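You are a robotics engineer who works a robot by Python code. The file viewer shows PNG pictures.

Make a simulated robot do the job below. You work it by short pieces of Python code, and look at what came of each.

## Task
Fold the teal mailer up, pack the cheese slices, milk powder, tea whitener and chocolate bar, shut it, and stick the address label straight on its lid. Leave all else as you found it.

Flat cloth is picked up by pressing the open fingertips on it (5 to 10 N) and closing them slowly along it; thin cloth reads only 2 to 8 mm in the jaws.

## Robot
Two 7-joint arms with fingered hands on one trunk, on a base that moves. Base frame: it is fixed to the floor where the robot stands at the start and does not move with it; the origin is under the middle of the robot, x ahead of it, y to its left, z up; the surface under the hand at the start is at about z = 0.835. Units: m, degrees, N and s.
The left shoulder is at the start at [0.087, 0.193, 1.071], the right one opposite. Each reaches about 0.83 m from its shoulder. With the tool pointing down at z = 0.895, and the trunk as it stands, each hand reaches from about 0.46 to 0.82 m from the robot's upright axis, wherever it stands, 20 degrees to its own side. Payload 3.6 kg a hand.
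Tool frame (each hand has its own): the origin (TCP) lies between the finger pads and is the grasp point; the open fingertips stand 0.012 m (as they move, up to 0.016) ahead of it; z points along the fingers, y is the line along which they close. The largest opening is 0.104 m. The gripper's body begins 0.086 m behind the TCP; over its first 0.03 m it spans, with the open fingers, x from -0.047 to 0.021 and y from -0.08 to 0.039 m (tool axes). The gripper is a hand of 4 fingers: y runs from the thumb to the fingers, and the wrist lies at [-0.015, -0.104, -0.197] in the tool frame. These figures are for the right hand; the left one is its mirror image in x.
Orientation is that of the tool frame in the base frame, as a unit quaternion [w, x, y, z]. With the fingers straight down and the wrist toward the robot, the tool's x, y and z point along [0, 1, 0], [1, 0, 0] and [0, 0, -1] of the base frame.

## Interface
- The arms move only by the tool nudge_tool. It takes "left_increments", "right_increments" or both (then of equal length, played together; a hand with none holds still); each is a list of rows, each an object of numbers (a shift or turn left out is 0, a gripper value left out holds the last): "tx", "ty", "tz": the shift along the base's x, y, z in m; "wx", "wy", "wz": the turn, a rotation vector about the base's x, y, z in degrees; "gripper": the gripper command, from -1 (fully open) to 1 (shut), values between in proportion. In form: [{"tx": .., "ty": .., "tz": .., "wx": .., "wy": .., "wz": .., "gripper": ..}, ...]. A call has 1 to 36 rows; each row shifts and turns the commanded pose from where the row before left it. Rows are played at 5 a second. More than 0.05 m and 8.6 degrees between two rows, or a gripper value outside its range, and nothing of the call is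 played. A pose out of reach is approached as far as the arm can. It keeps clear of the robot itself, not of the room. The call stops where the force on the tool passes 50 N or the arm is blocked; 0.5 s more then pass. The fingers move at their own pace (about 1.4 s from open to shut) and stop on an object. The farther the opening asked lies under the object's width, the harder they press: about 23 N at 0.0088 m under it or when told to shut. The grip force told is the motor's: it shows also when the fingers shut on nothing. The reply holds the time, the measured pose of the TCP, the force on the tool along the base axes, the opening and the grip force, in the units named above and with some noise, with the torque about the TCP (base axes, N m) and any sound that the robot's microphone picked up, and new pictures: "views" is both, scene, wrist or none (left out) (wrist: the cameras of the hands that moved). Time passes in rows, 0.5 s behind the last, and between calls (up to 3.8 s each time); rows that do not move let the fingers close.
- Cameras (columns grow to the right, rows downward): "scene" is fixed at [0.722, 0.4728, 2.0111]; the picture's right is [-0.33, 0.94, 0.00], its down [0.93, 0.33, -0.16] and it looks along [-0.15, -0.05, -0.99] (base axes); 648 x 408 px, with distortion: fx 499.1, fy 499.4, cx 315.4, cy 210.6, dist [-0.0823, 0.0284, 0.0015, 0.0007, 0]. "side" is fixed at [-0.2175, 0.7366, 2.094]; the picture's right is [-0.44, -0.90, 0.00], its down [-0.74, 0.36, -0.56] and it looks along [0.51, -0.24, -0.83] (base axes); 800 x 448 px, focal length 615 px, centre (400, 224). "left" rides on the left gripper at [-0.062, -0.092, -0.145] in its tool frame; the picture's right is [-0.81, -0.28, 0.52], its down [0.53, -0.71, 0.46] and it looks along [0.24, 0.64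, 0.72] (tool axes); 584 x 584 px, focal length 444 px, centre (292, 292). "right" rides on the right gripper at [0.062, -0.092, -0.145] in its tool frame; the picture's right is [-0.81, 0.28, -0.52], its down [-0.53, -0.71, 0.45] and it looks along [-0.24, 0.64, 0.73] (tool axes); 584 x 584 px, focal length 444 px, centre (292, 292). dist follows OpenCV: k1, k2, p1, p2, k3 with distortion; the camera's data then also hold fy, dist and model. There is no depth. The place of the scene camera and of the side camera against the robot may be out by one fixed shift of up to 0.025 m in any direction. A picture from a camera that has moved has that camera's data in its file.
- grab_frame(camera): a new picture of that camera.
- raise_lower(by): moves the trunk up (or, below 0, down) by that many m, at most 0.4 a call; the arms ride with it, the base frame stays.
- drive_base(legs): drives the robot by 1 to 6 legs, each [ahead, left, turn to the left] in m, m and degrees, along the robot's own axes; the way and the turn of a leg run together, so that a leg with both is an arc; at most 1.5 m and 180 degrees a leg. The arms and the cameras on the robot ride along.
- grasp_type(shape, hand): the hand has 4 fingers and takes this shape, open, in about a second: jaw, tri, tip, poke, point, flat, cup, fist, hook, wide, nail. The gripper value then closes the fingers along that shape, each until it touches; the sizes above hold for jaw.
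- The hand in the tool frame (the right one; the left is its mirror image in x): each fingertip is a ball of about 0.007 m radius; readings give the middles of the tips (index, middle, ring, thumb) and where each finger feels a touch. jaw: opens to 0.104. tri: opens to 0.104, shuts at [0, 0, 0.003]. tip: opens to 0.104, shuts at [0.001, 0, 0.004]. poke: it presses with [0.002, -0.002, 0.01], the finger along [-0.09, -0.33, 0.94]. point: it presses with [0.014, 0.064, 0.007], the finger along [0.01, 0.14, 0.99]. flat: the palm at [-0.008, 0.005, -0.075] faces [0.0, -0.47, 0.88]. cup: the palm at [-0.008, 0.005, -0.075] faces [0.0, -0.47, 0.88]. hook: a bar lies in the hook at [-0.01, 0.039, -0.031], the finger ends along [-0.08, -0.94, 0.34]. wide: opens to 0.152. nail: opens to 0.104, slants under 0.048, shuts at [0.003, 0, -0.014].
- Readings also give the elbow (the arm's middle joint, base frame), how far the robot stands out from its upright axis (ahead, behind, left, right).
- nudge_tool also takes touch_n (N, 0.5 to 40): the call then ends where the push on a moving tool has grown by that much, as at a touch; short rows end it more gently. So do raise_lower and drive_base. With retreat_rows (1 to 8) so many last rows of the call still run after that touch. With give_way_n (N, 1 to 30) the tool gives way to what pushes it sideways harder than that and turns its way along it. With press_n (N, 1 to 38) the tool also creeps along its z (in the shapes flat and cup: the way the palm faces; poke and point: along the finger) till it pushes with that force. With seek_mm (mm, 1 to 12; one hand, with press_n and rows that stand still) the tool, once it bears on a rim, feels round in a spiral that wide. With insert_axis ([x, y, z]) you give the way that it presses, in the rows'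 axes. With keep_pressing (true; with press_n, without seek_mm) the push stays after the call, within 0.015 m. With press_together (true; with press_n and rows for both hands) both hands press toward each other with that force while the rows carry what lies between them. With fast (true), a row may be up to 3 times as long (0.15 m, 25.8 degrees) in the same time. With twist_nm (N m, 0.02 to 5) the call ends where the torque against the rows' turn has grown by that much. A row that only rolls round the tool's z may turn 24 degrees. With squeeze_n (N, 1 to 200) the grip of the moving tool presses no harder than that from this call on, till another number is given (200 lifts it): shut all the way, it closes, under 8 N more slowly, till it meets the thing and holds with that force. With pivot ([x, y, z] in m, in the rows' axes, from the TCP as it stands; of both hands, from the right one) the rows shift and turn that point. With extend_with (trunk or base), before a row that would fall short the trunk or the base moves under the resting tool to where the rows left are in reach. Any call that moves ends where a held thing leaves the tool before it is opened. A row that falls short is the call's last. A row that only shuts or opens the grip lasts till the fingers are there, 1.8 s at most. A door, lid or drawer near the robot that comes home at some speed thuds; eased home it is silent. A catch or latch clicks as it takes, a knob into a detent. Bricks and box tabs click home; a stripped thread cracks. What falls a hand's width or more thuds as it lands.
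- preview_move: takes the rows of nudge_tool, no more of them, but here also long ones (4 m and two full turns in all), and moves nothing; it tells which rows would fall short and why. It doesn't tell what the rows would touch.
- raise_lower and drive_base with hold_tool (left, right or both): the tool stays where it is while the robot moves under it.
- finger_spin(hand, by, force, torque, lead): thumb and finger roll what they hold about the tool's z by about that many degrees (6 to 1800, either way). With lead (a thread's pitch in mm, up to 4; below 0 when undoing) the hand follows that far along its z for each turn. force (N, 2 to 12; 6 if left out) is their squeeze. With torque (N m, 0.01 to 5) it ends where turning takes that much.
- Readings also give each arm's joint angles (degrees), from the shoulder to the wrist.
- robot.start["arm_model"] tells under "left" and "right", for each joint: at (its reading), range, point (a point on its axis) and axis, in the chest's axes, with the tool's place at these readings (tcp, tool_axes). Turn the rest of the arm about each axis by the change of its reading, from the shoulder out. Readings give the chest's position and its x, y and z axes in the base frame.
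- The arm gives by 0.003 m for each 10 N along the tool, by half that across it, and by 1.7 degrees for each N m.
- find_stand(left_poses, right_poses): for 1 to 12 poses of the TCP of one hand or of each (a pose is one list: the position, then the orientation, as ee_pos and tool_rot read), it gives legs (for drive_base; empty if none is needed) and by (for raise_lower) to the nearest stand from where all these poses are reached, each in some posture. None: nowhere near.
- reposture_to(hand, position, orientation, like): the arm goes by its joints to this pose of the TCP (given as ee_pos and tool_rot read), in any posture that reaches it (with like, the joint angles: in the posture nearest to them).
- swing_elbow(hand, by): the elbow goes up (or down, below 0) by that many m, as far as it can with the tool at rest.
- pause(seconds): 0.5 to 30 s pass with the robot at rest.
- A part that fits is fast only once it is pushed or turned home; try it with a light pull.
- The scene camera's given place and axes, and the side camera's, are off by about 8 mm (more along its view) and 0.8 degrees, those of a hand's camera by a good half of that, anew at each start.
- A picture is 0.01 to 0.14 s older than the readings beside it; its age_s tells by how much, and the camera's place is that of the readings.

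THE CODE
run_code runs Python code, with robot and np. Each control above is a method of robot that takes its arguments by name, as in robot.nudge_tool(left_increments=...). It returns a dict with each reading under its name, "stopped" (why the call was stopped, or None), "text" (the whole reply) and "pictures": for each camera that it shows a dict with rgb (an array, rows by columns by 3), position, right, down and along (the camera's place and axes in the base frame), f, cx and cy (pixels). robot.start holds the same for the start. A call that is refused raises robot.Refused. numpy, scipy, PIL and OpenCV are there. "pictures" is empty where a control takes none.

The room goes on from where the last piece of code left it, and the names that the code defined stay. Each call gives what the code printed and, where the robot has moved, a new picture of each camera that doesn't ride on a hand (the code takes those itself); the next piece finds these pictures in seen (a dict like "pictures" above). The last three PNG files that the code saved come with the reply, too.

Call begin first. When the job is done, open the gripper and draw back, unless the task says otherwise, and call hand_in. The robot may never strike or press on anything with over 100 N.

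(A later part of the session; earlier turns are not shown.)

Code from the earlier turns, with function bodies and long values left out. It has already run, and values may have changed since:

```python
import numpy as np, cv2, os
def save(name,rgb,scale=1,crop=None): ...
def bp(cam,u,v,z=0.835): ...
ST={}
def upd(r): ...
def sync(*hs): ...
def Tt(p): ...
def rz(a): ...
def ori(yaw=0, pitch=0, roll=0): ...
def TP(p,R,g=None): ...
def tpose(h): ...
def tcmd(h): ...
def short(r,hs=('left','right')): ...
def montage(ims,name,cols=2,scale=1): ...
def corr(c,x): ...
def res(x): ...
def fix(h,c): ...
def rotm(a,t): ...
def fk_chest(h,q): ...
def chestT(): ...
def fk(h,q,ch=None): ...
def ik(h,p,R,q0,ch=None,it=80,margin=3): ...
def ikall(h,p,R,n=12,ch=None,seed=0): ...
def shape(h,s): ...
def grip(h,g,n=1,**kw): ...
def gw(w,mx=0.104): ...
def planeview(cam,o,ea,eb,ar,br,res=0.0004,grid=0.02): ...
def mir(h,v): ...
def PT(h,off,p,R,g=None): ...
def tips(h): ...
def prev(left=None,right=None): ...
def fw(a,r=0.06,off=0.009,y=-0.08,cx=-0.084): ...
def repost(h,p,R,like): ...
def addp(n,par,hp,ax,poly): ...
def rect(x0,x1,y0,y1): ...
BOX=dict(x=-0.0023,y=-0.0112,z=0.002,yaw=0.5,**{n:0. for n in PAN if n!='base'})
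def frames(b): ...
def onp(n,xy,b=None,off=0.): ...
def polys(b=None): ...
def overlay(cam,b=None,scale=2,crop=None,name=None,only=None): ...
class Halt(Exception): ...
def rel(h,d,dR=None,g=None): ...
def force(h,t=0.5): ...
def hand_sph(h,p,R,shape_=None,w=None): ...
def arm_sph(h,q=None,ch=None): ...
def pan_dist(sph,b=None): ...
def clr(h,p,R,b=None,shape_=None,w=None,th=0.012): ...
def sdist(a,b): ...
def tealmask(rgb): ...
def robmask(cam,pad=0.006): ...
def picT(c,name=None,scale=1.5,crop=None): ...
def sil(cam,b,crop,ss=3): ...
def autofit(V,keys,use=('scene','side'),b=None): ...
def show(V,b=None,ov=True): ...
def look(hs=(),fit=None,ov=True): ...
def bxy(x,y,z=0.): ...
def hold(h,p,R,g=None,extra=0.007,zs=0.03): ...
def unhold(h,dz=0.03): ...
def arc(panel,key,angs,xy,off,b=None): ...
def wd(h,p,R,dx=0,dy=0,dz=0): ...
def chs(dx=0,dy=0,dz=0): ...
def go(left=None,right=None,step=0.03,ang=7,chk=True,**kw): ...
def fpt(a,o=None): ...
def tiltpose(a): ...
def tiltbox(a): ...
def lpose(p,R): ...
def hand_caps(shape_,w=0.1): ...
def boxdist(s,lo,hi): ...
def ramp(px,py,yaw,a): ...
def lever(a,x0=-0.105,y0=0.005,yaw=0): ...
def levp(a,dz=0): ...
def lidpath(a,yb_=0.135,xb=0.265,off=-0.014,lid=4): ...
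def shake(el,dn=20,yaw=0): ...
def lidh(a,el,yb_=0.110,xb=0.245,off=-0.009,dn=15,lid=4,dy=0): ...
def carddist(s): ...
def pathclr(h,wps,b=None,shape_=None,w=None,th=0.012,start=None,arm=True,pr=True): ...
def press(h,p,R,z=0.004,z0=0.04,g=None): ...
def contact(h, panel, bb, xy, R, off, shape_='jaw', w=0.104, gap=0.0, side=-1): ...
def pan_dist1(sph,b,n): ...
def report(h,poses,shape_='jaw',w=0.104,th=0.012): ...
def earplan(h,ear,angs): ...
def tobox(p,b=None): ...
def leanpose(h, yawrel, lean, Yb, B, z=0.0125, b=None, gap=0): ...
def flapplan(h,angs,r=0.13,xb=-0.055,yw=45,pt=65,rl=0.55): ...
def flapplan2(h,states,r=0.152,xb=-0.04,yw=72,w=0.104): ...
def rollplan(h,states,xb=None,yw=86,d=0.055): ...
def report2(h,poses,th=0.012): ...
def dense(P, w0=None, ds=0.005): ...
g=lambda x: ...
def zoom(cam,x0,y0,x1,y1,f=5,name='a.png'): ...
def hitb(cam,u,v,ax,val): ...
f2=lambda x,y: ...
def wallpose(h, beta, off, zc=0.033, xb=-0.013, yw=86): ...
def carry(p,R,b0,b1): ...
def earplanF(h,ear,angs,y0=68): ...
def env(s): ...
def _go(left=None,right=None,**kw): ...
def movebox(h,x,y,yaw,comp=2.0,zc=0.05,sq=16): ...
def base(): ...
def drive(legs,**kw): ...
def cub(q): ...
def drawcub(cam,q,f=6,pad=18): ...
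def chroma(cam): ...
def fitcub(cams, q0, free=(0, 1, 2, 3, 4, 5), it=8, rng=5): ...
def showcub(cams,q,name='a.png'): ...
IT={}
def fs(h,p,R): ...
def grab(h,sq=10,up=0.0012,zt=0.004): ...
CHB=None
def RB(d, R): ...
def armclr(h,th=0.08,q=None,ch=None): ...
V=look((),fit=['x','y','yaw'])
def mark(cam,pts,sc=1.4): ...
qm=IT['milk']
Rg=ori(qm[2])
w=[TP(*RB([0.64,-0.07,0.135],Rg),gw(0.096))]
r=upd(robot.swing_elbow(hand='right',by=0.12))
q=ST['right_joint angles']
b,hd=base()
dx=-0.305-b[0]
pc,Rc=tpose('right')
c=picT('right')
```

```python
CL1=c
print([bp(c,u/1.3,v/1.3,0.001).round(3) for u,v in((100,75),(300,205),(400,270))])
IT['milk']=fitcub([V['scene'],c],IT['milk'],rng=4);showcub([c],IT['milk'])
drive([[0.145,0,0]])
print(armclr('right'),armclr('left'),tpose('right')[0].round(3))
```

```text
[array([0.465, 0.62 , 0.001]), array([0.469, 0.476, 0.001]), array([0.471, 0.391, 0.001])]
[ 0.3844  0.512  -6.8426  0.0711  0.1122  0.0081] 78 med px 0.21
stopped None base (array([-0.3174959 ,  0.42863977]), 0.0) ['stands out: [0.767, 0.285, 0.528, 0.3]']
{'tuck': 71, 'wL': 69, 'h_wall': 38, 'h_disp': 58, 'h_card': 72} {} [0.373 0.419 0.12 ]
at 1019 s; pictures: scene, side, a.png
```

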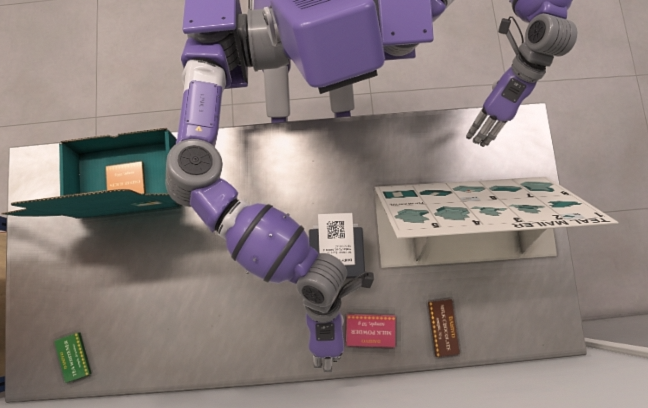

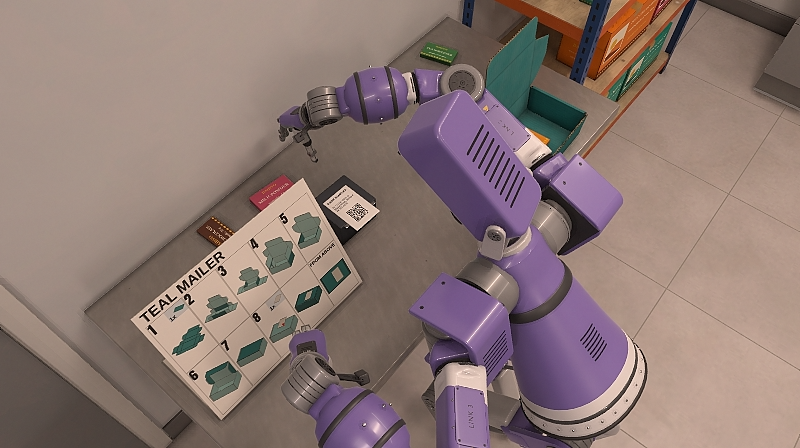

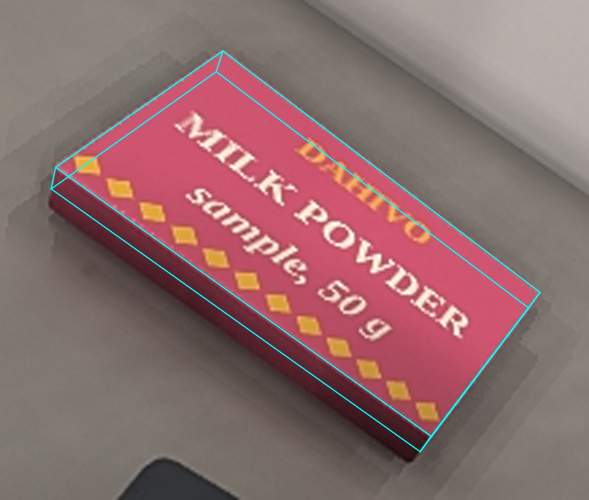

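```python
for H in(0.012,0.015,0.018):
    P=np.array([bp(c,u/1.3-.15,v/1.3-.15,H) for u,v in((160,151),(309,263),(256,336),(77,206))]);print(H,P.mean(0).round(4),np.linalg.norm(P-np.roll(P,1,0),axis=1).round(4),P[2].round(4),P[3].round(4))
print('bottom',bp(c,249/1.3,347/1.3,0.001).round(4),bp(c,75/1.3,225/1.3,0.001).round(4))
IT['milk']=np.array([0.381,0.509,-6.9,0.07,0.11,0.015]);qm=IT['milk'];Rg=ori(qm[2])
pg=np.array([qm[0],qm[1],0.045])-Rg.apply([0.002,0,0])
w=[TP([0.38,0.455,0.09],Rg,gw(0.092)),TP(pg,Rg)]
pathclr('right',w,th=0.05,w=0.092)
go(right=w[0],step=0.015,still=1);print(armclr('right'))
go(right=w[1],step=0.015,still=2);print(armclr('right'),ST['right_joint angles'])
c=picT('right');showcub([c],qm);save('b.png',c['rgb'],1.3)
print((rz(-qm[2]).apply(tips('right')-[*qm[:2],0])).round(4))
```

```text
0.012 [0.3821 0.5118 0.012 ] [0.071  0.108  0.0731 0.1104] [0.3393 0.4614 0.012 ] [0.3534 0.5709 0.012 ]
0.015 [0.3792 0.5115 0.015 ] [0.0701 0.1067 0.0722 0.1091] [0.3369 0.4616 0.015 ] [0.3508 0.5698 0.015 ]
0.018 [0.3762 0.5111 0.018 ] [0.0693 0.1054 0.0713 0.1078] [0.3344 0.4618 0.018 ] [0.3482 0.5688 0.018 ]
bottom [0.3387 0.461  0.001 ] [0.3509 0.5688 0.001 ]
right [{'wall': 31}, {'wall': 30, 'card': 48, 'table': 33}]
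t=1020.3 stopped=None
  right T=[0.3819 0.4557 0.0894] F=[-0.1 -0.2  0.2] w=0.0921 gf=0.0
{'wL': 77, 'card': 69, 'h_wall': 29, 'h_disp': 57, 'h_card': 60}
t=1021.7 stopped=None
  right T=[0.3814 0.5069 0.0442] F=[0.  0.1 0.4] w=0.0921 gf=0.0
{'card': 35, 'h_wall': 29, 'h_disp': 56, 'h_card': 50} [129.1, -6.4, -100.3, 46.0, 67.7, -67.9, 66.0]
[[ 0.0537  0.0048  0.04  ]
 [ 0.0531 -0.0124  0.0398]
 [ 0.0549 -0.0289  0.0438]
 [-0.0523 -0.0027  0.0413]]
at 1022 s; pictures: scene, side, a.png, b.png
```

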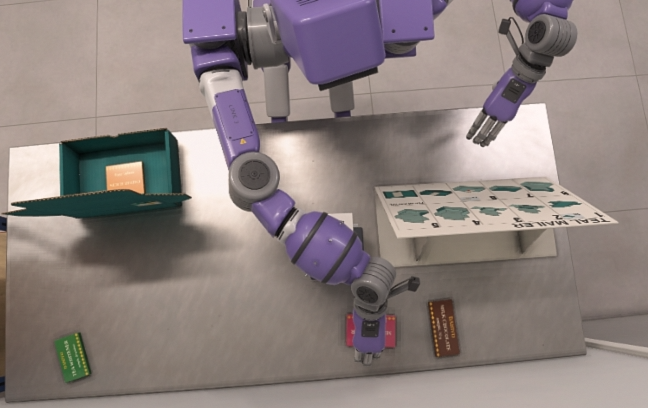

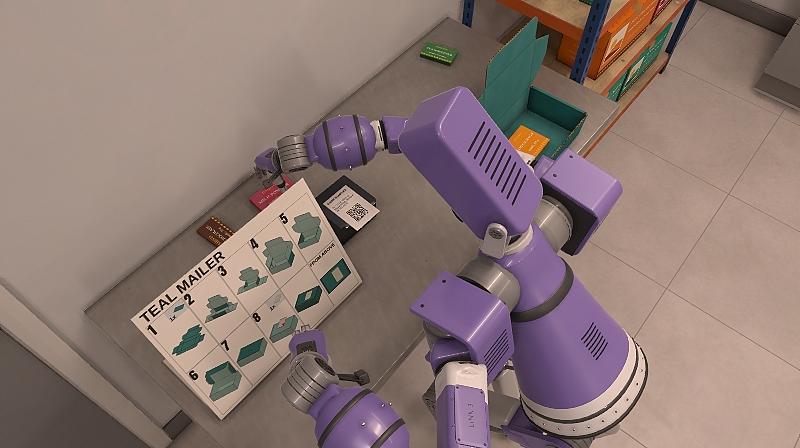

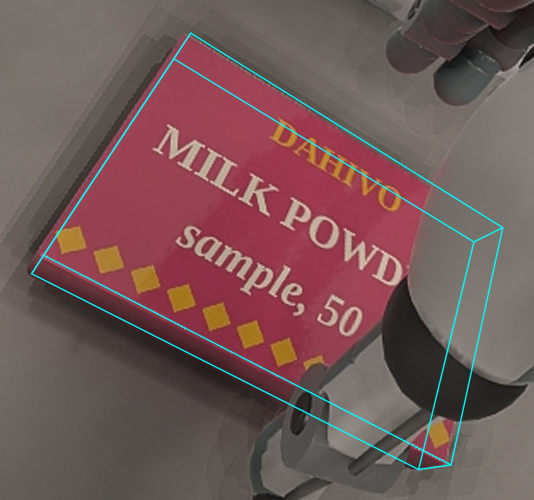

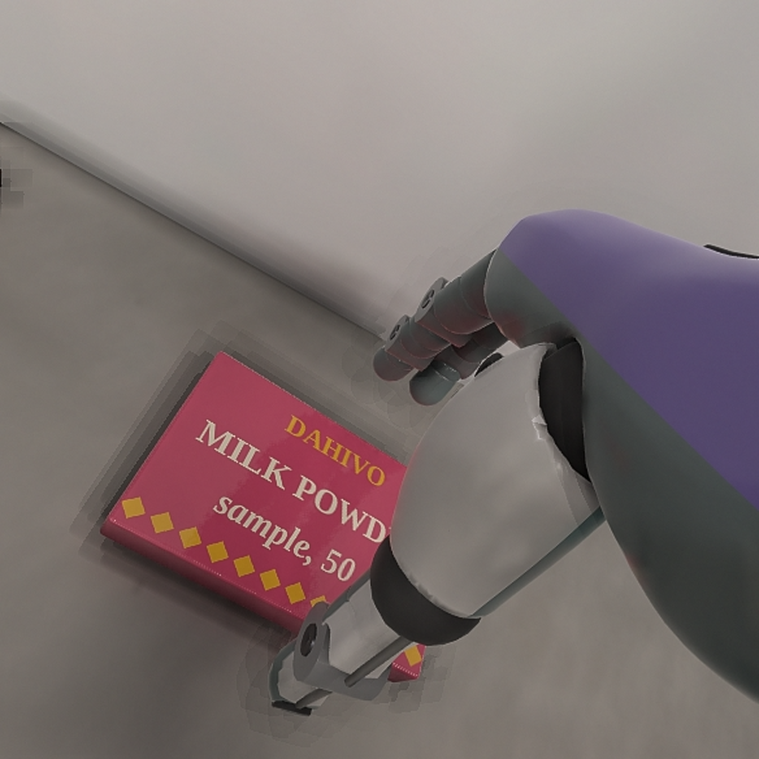

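```python
go(right=rel('right',[0,0.004,-0.018]),quiet=True,step=0.01)
grab('right',sq=10)
go(right=rel('right',[0,0,0.02]),step=0.006,still=2)
if 0.06<ST['right_grip_width']<0.08:
    go(right=[TP([0.378,0.46,0.085],Rg),TP([0.372,0.418,0.125],ori(-3))],step=0.012,still=1)
print(armclr('right'),Tt(ST['right_elbow']).round(3))
c=picT('right');save('b.png',c['rgb'],1.0)
```

```text
t=1024.4 stopped=stopped in row 7 (right hand): the force on the tool changed by as much as was asked; the commanded pose now lies on the row's line, as far along as the tool got
  right T=[0.3817 0.5095 0.0115] F=[1.2 0.2 0.3] w=0.0920 gf=0.0
  # right_touch: [-, [-0.0071, 0.0548, 0.0123], -, -]
  # stopped in row 7 (right hand): the force on the tool changed by as much as was asked; the commanded pose now lies on the row's line, as far along as the tool got
tips z [0.0075 0.0073 0.0113 0.0084]
t=1027.5 stopped=None
  right T=[0.3807 0.5095 0.0128] F=[-0.  -0.2  0.2] w=0.0647 gf=9.9
  # right_touch: [[0.0054, 0.0352, 0.004], [-0.0108, 0.0337, 0.0042], [-0.0278, 0.0345, 0.001], [-0.0002, -0.0351, 0.0032]]
tips z [0.009  0.0089 0.0112 0.0107]
t=1028.9 stopped=None
  right T=[0.3803 0.5103 0.0338] F=[-0.   0.2 -0.8] w=0.0659 gf=10.2
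  # right_touch: [[0.0066, 0.0355, 0.0039], [-0.0108, 0.0339, 0.0042], [-0.0279, 0.0337, 0.0008], [-0.0002, -0.0364, 0.0031]]
  !! right off by [-0.0015  0.0026  0.001 ], 0.4 deg
t=1031.6 stopped=None
  right T=[0.3705 0.4206 0.126 ] F=[ 0.4 -0.4  0. ] w=0.0654 gf=9.3
  # right_touch: [[0.006, 0.0347, 0.0044], [-0.0105, 0.0334, 0.0034], [-0.0261, 0.0338, 0.0009], [0.0002, -0.0363, 0.0034]]
{'lid': 66, 'tuck': 63, 'wL': 31, 'h_wall': 52, 'h_disp': 72, 'h_card': 72} [0.076 0.199 0.284]
at 1032 s; pictures: scene, side, b.png
```

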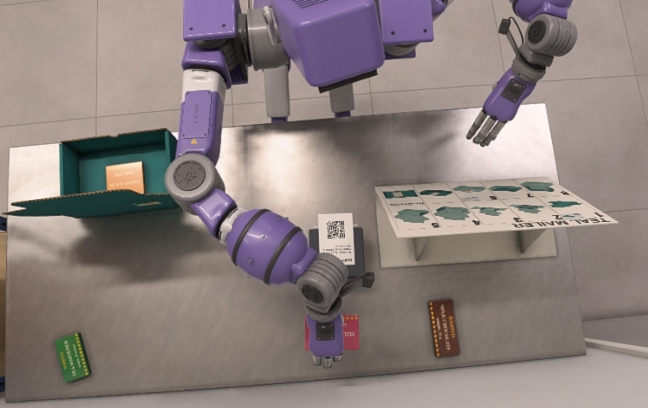

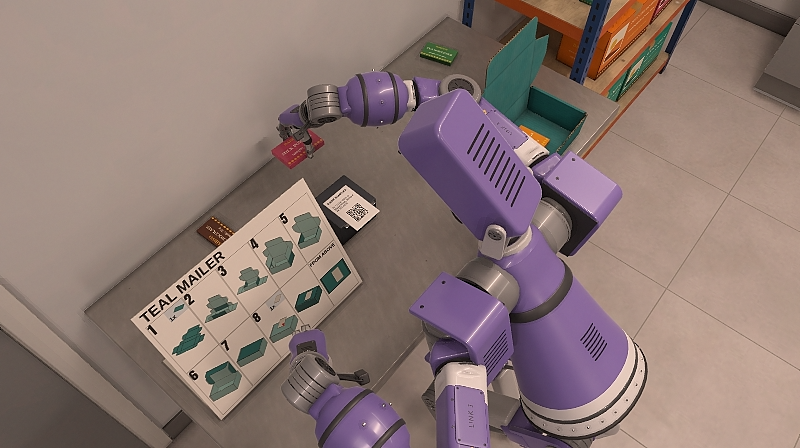

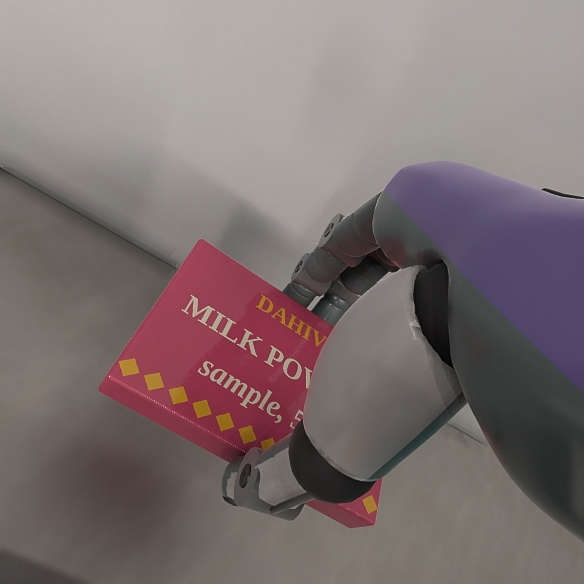

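```python
print(base(), BOX)
print(tpose('right')); print(tpose('left'))
import builtins
names=['ori','TP','PT','rel','go','_go','prev','sync','upd','short','tpose','tcmd','tips','force','shape','grip','gw','press','unhold','repost','drive','RB','armclr','grab','look','movebox','bxy','tobox','frames','onp','clr','pathclr','contact','report']
```

```text
(array([-0.31695822,  0.42860973]), 0.0) {'x': np.float64(-0.024190632782820753), 'y': np.float64(-0.03897226685050196), 'z': 0.002, 'yaw': np.float64(2.195371029936214), 'F': 87, 'B': 88.5, 'lid': np.float64(-3.0324421245316717), 'tuck': np.float64(-0.08006407134923355), 'eFL': 90, 'eBL': 90, 'sL': 90, 'tL': 90, 'iL': 90, 'wL': np.float64(-5.528080547499986), 'eFR': 90, 'eBR': 90, 'sR': 90, 'tR': 90, 'iR': 90, 'wR': np.float64(3.0052431466996383), 'pitch': 0, 'roll': 0}
(array([0.37048073, 0.42063864, 0.126     ]), Rotation.from_matrix(array([[ 0.0520674 ,  0.99862229, -0.00652015],
                            [ 0.99863982, -0.05204819,  0.00308233],
                            [ 0.00273873, -0.00667177, -0.99997399]])))
(array([-0.06127545,  0.79685526,  0.1392    ]), Rotation.from_matrix(array([[ 0.57786179,  0.81613132, -0.00232786],
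                            [ 0.81610536, -0.57786287, -0.00682225],
                            [-0.00691304,  0.00204253, -0.99997402]])))
ori (yaw=0, pitch=0, roll=0)
TP (p, R, g=None)
PT (h, off, p, R, g=None)
rel (h, d, dR=None, g=None)
_go (left=None, right=None, **kw)
prev (left=None, right=None)
sync (*hs)
upd (r)
short (r, hs=('left', 'right'))
tpose (h)
tcmd (h)
tips (h)
force (h, t=0.5)
shape (h, s)
grip (h, g, n=1, **kw)
gw (w, mx=0.104)
press (h, p, R, z=0.004, z0=0.04, g=None)
unhold (h, dz=0.03)
repost (h, p, R, like)
drive (legs, **kw)
RB (d, R)
armclr (h, th=0.08, q=None, ch=None)
grab (h, sq=10, up=0.0012, zt=0.004)
look (hs=(), fit=None, ov=True)
movebox (h, x, y, yaw, comp=2.0, zc=0.05, sq=16)
bxy (x, y, z=0.0)
tobox (p, b=None)
frames (b)
onp (n, xy, b=None, off=0.0)
clr (h, p, R, b=None, shape_=None, w=None, th=0.012)
pathclr (h, wps, b=None, shape_=None, w=None, th=0.012, start=None, arm=True, pr=True)
contact (h, panel, bb, xy, R, off, shape_='jaw', w=0.104, gap=0.0, side=-1)
report (h, poses, shape_='jaw', w=0.104, th=0.012)
at 1032 s; pictures: none, as the robot has not moved
```

```python
V=look(('right',))
```

```text
at 1032 s; pictures: fixed.png, hands.png
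```

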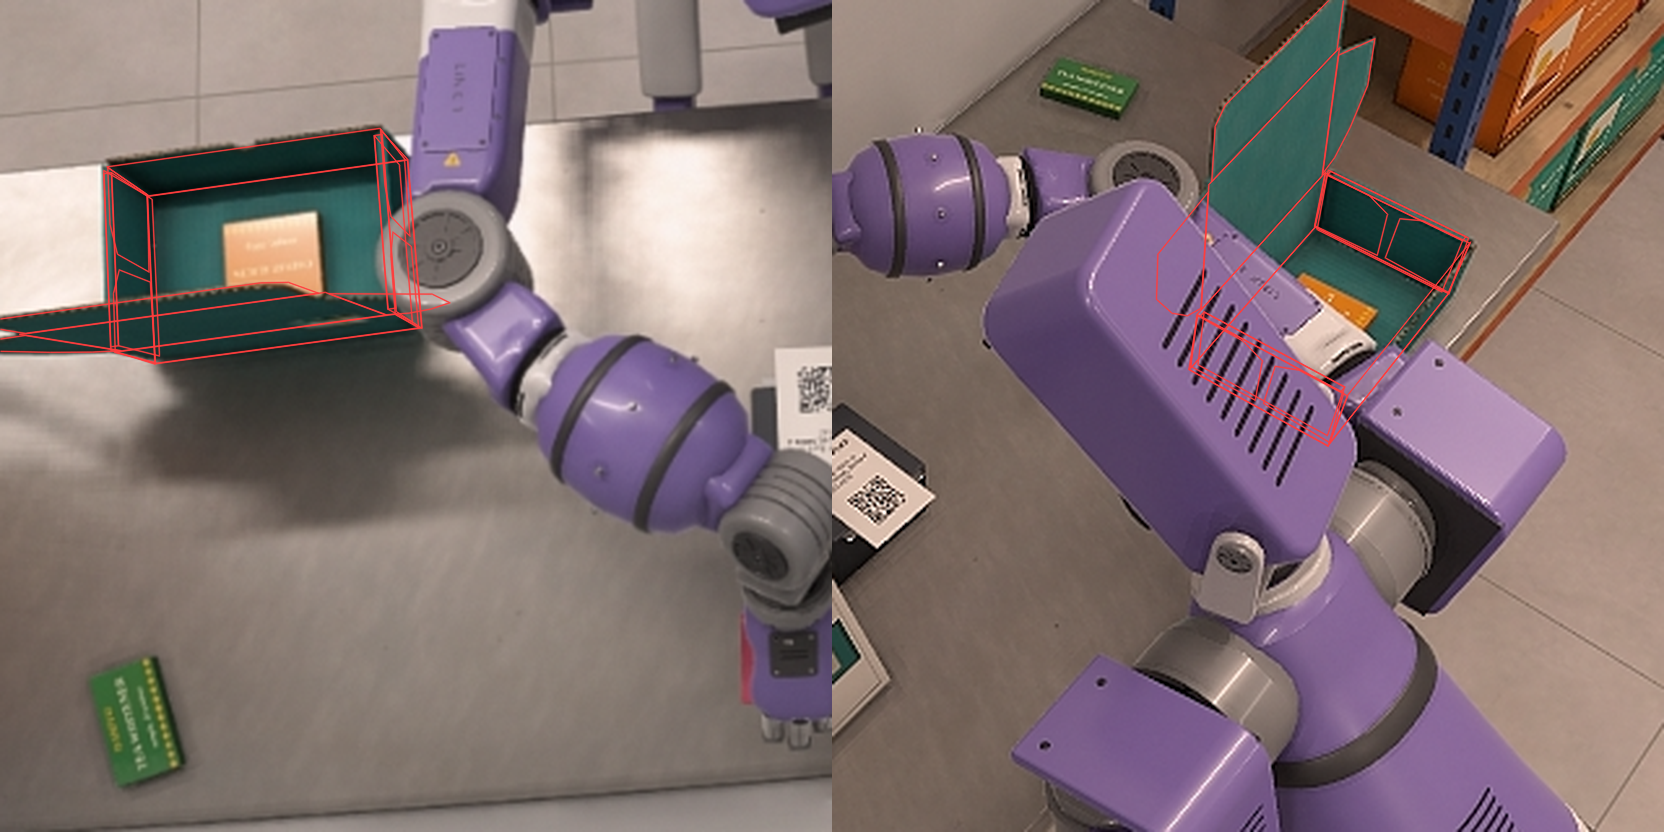

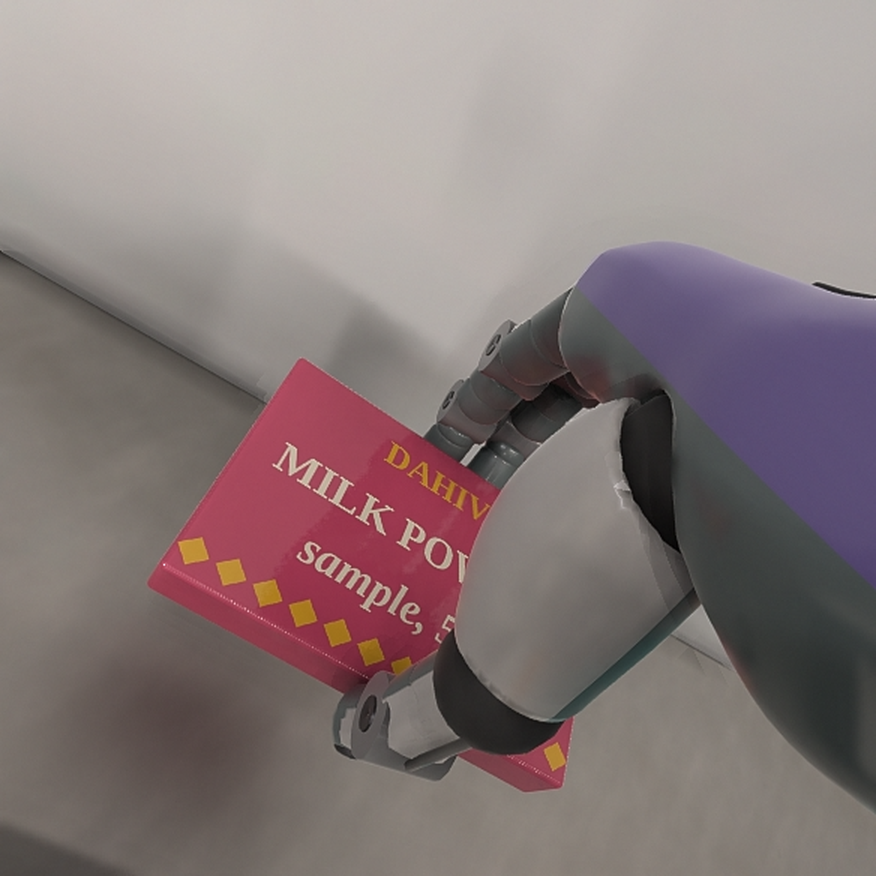

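```python
r=drive([[-0.29,0,0]])
print(armclr('right'), tpose('right')[0], ST['right_grip_width'])
p,R=tcmd('right')
go(right=TP([-0.045,p[1],0.145],ori(0)),step=0.02)
print(armclr('right'), ST['right_joint angles'], Tt(ST['right_elbow']).round(3))
```

```text
stopped None base (array([-0.60943771,  0.42795561]), 0.0) ['stands out: [0.759, 0.285, 0.528, 0.298]']
{'h_disp': 36} [0.08081593 0.42176148 0.1269    ] 0.0654
t=1035.9 stopped=None
  right T=[-0.0451  0.4213  0.1455] F=[0.1 0.3 0.2] w=0.0654 gf=10.3
  # right_touch: [[0.0058, 0.0348, 0.0028], [-0.0112, 0.034, 0.0035], [-0.0275, 0.0346, 0.0009], [0.0003, -0.0363, 0.0029]]
{} [138.2, 24.7, -86.7, 102.3, 67.7, -88.2, 77.7] [-0.235  0.129  0.304]
at 1036 s; pictures: scene, side
```

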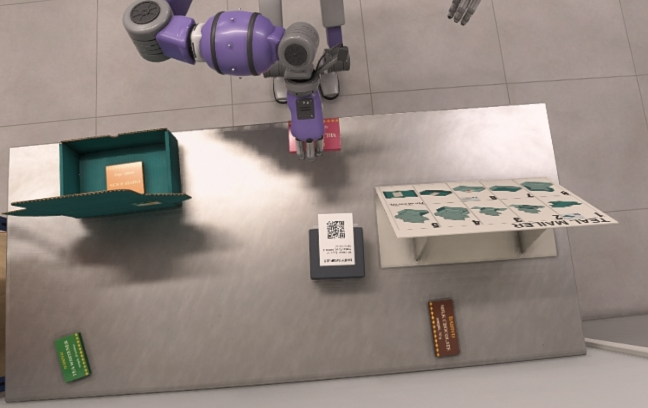

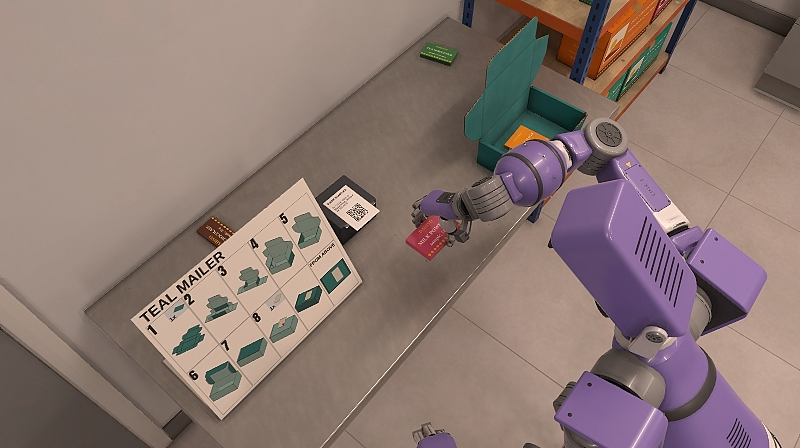

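```python
p,R=tpose('right')
for dy in np.arange(0,-0.48,-0.06):
    print(round(dy,2),clr('right',p+[0,dy,0],R,th=0.04))
r=drive([[0,-0.46,0]])
print(armclr('right'), tpose('right')[0], ST['right_grip_width'])
V=look(('right',),fit=['x','y','yaw'])
print(CHB)
```

```text
0.0 {}
-0.06 {}
-0.12 {}
-0.18 {}
-0.24 {}
-0.3 {}
-0.36 {}
-0.42 {}
stopped None base (array([-0.60709782, -0.02938226]), 0.0) ['stands out: [0.633, 0.285, 0.528, 0.354]']
{'h_F': 55, 'h_B': 78, 'h_lid': 54, 'h_tuck': 72} [-0.04501982 -0.03881     0.1434    ] 0.0657
{'x': -0.0236, 'y': -0.0395, 'yaw': 2.1119}
None
at 1040 s; pictures: scene, side, fixed.png, hands.png
```

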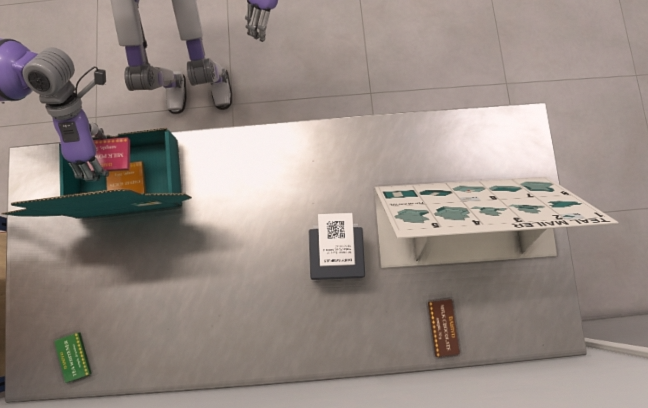

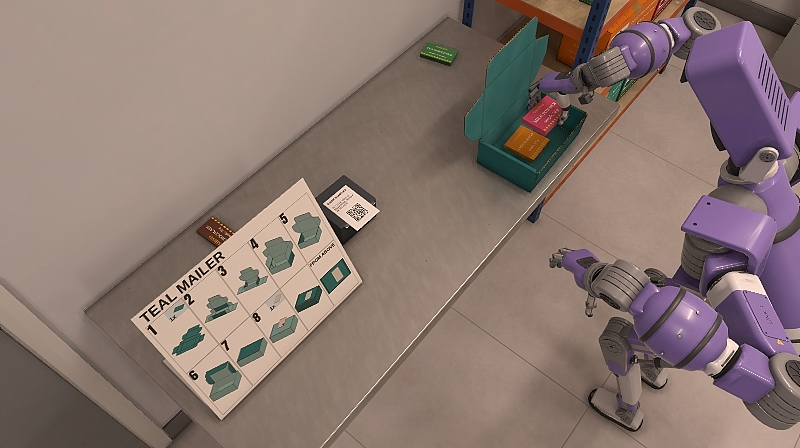

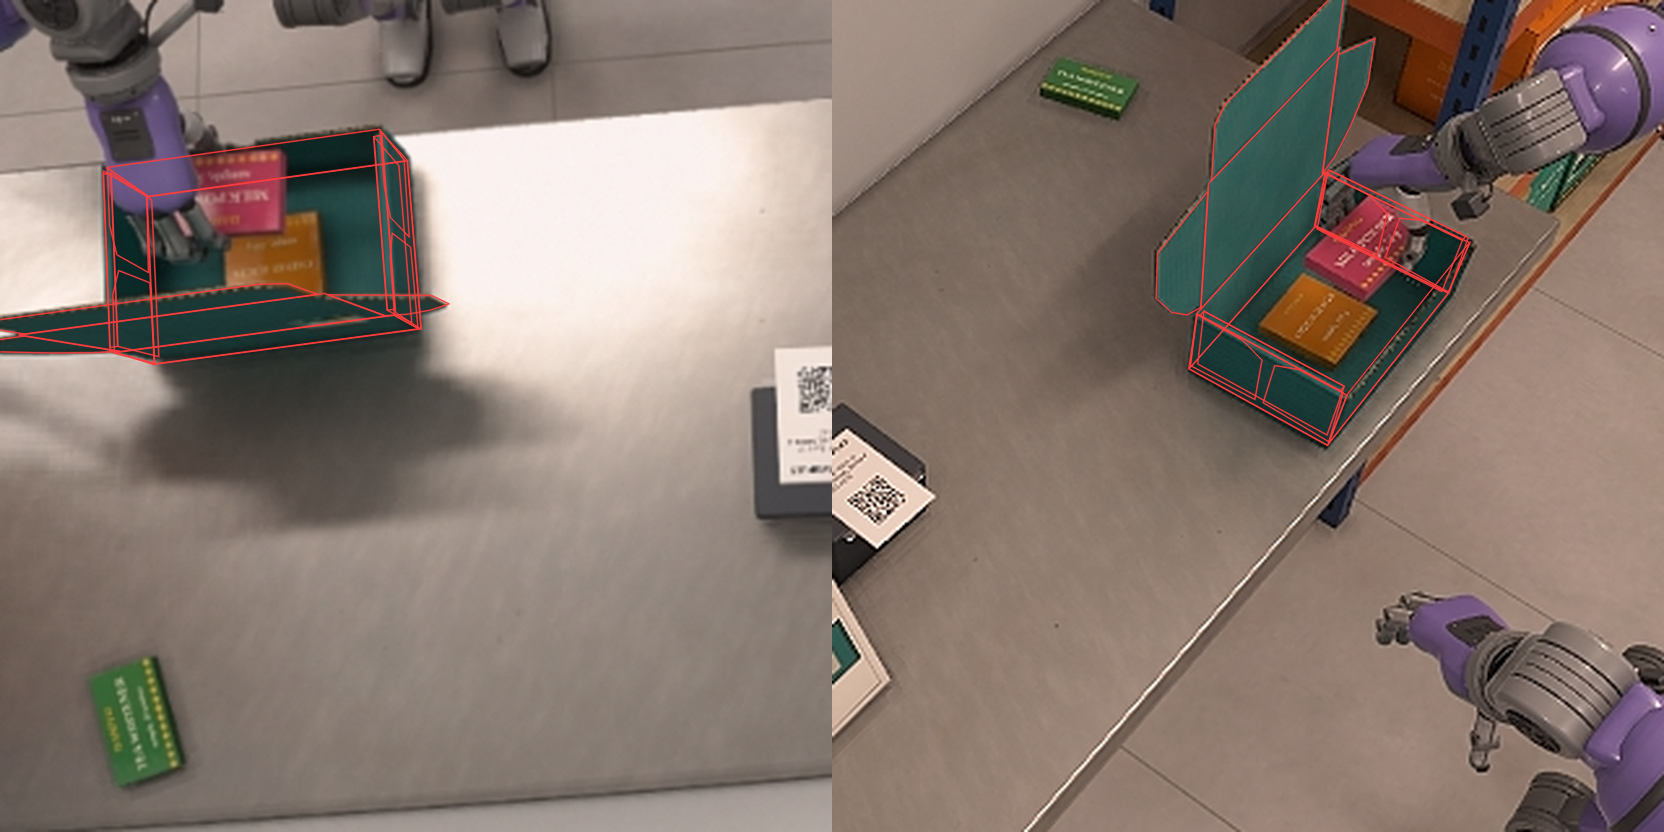

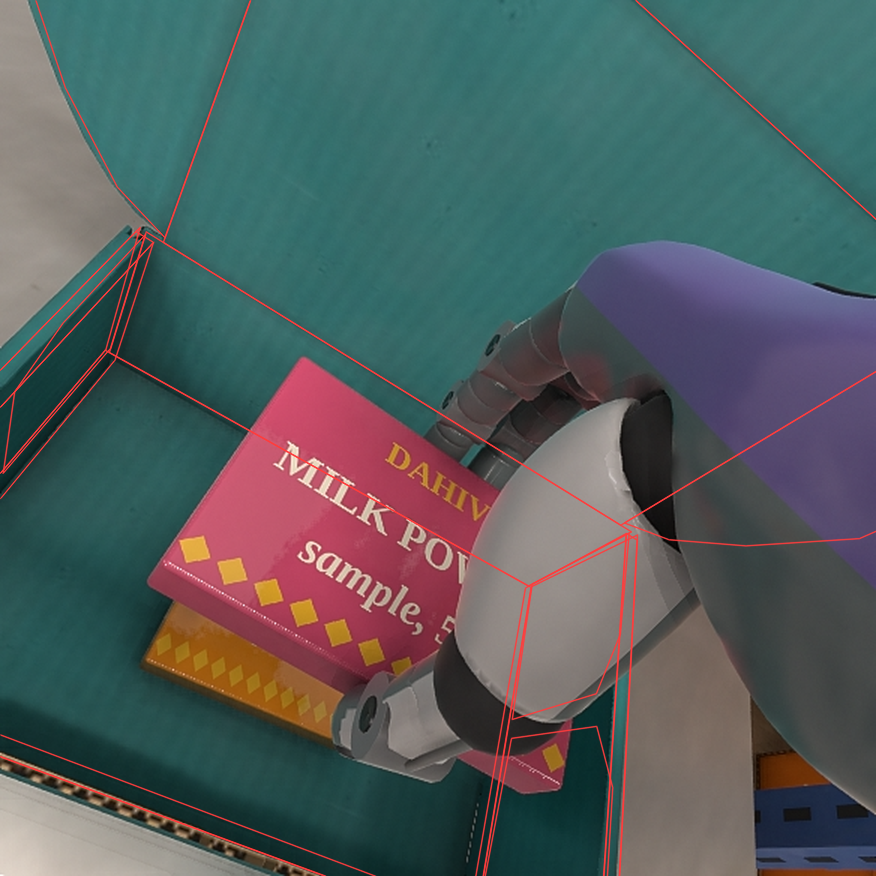

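```python
R=ori(BOX['yaw']);p=bxy(0.004,0,0.13)
w=[TP(p,R),TP(bxy(0.004,0,0.042),R)]
pathclr('right',w+[TP(bxy(0.004,0,0.025),R)],th=0.03,w=0.082)
go(right=w,step=0.015,quiet=True)
r=go(right=TP(bxy(0.004,0,0.018),R),step=0.003,touch_n=2.0)
print(tips('right').round(4))
V=look(('right',),ov=False)
```

```text
right [{'lid': 21}, {'base': 28, 'B': 16, 'lid': 17}, {'base': 11, 'F': 30, 'B': 15, 'lid': 22, 'table': 13}]
t=1044.1 stopped=stopped in row 6 (right hand): the force on the tool changed by as much as was asked; the commanded pose now lies on the row's line, as far along as the tool got
  right T=[-0.0205 -0.0393  0.0307] F=[ 0.2 -1.   0.5] w=0.0652 gf=10.4
  # right_touch: [[0.0066, 0.035, 0.0039], [-0.0112, 0.0343, 0.0035], [-0.0284, 0.0337, 0.0014], [0.0003, -0.0361, 0.0024]]
  # stopped in row 6 (right hand): the force on the tool changed by as much as was asked; the commanded pose now lies on the row's line, as far along as the tool got
[[ 0.0184 -0.0316  0.0263]
 [ 0.0188 -0.0485  0.0269]
 [ 0.0193 -0.0662  0.0292]
 [-0.061  -0.0402  0.0269]]
at 1044 s; pictures: scene, side, fixed.png, hands.png
```

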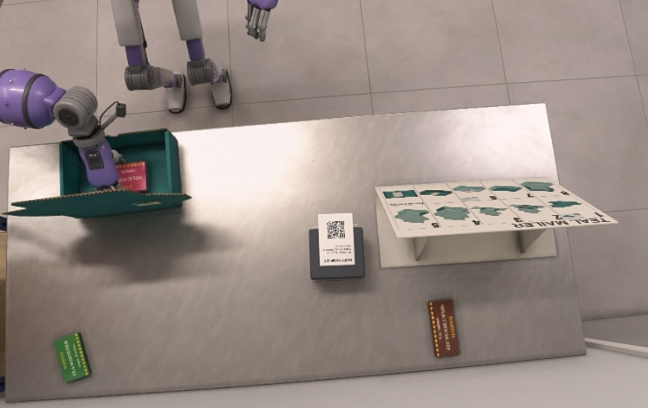

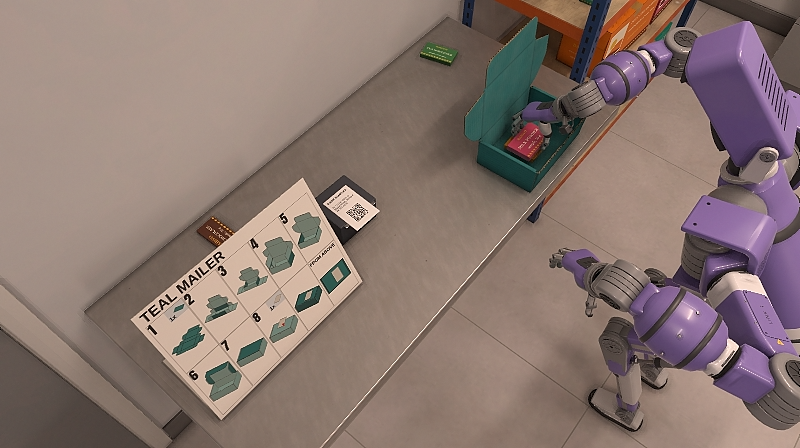

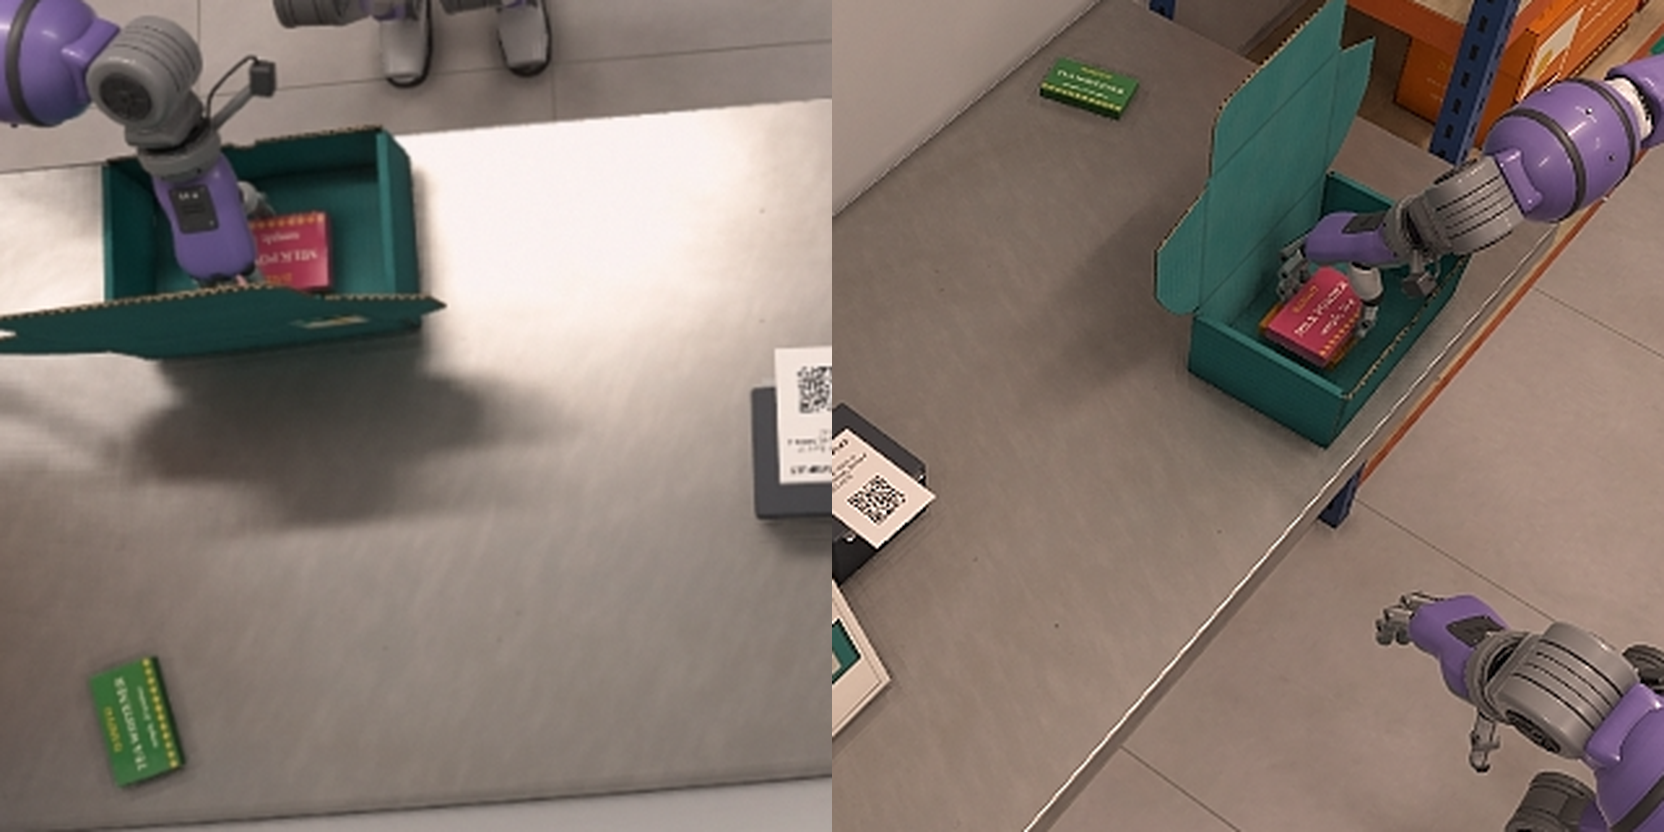

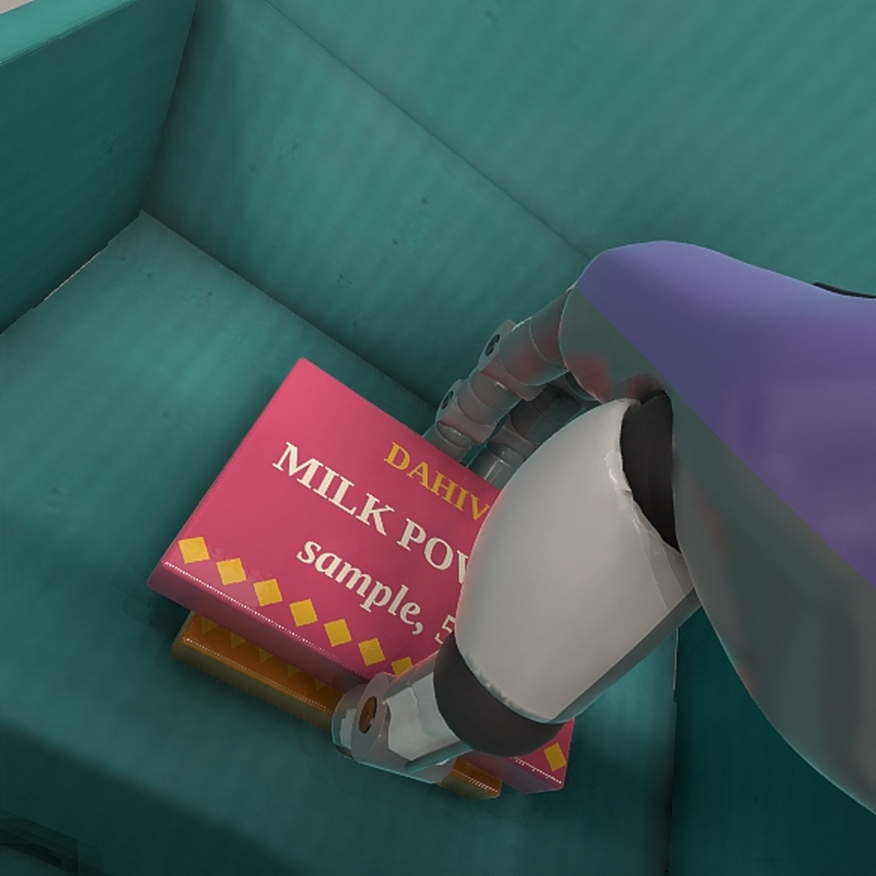

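```python
go(right=rel('right',[0,0,0],g=gw(0.082)),still=3,squeeze_n=200)
go(right=rel('right',[0,0,0.03]),step=0.008,quiet=True)
go(right=TP(bxy(-0.02,0,0.13),ori(0)),step=0.02)
V=look(('right',),fit=['x','y','yaw','lid','wL','wR'])
```

```text
t=1045.8 stopped=None
  right T=[-0.0204 -0.0393  0.0306] F=[-0.  -0.2  0.4] w=0.0823 gf=0.0
t=1048.5 stopped=None
  right T=[-0.0419 -0.042   0.1299] F=[-0.4 -0.  -0.8] w=0.0823 gf=0.1
{'x': -0.0244, 'y': -0.0391, 'yaw': 1.6062, 'lid': -3.2874, 'wL': -3.9713, 'wR': 0.5076}
at 1048 s; pictures: scene, side, fixed.png, hands.png
```

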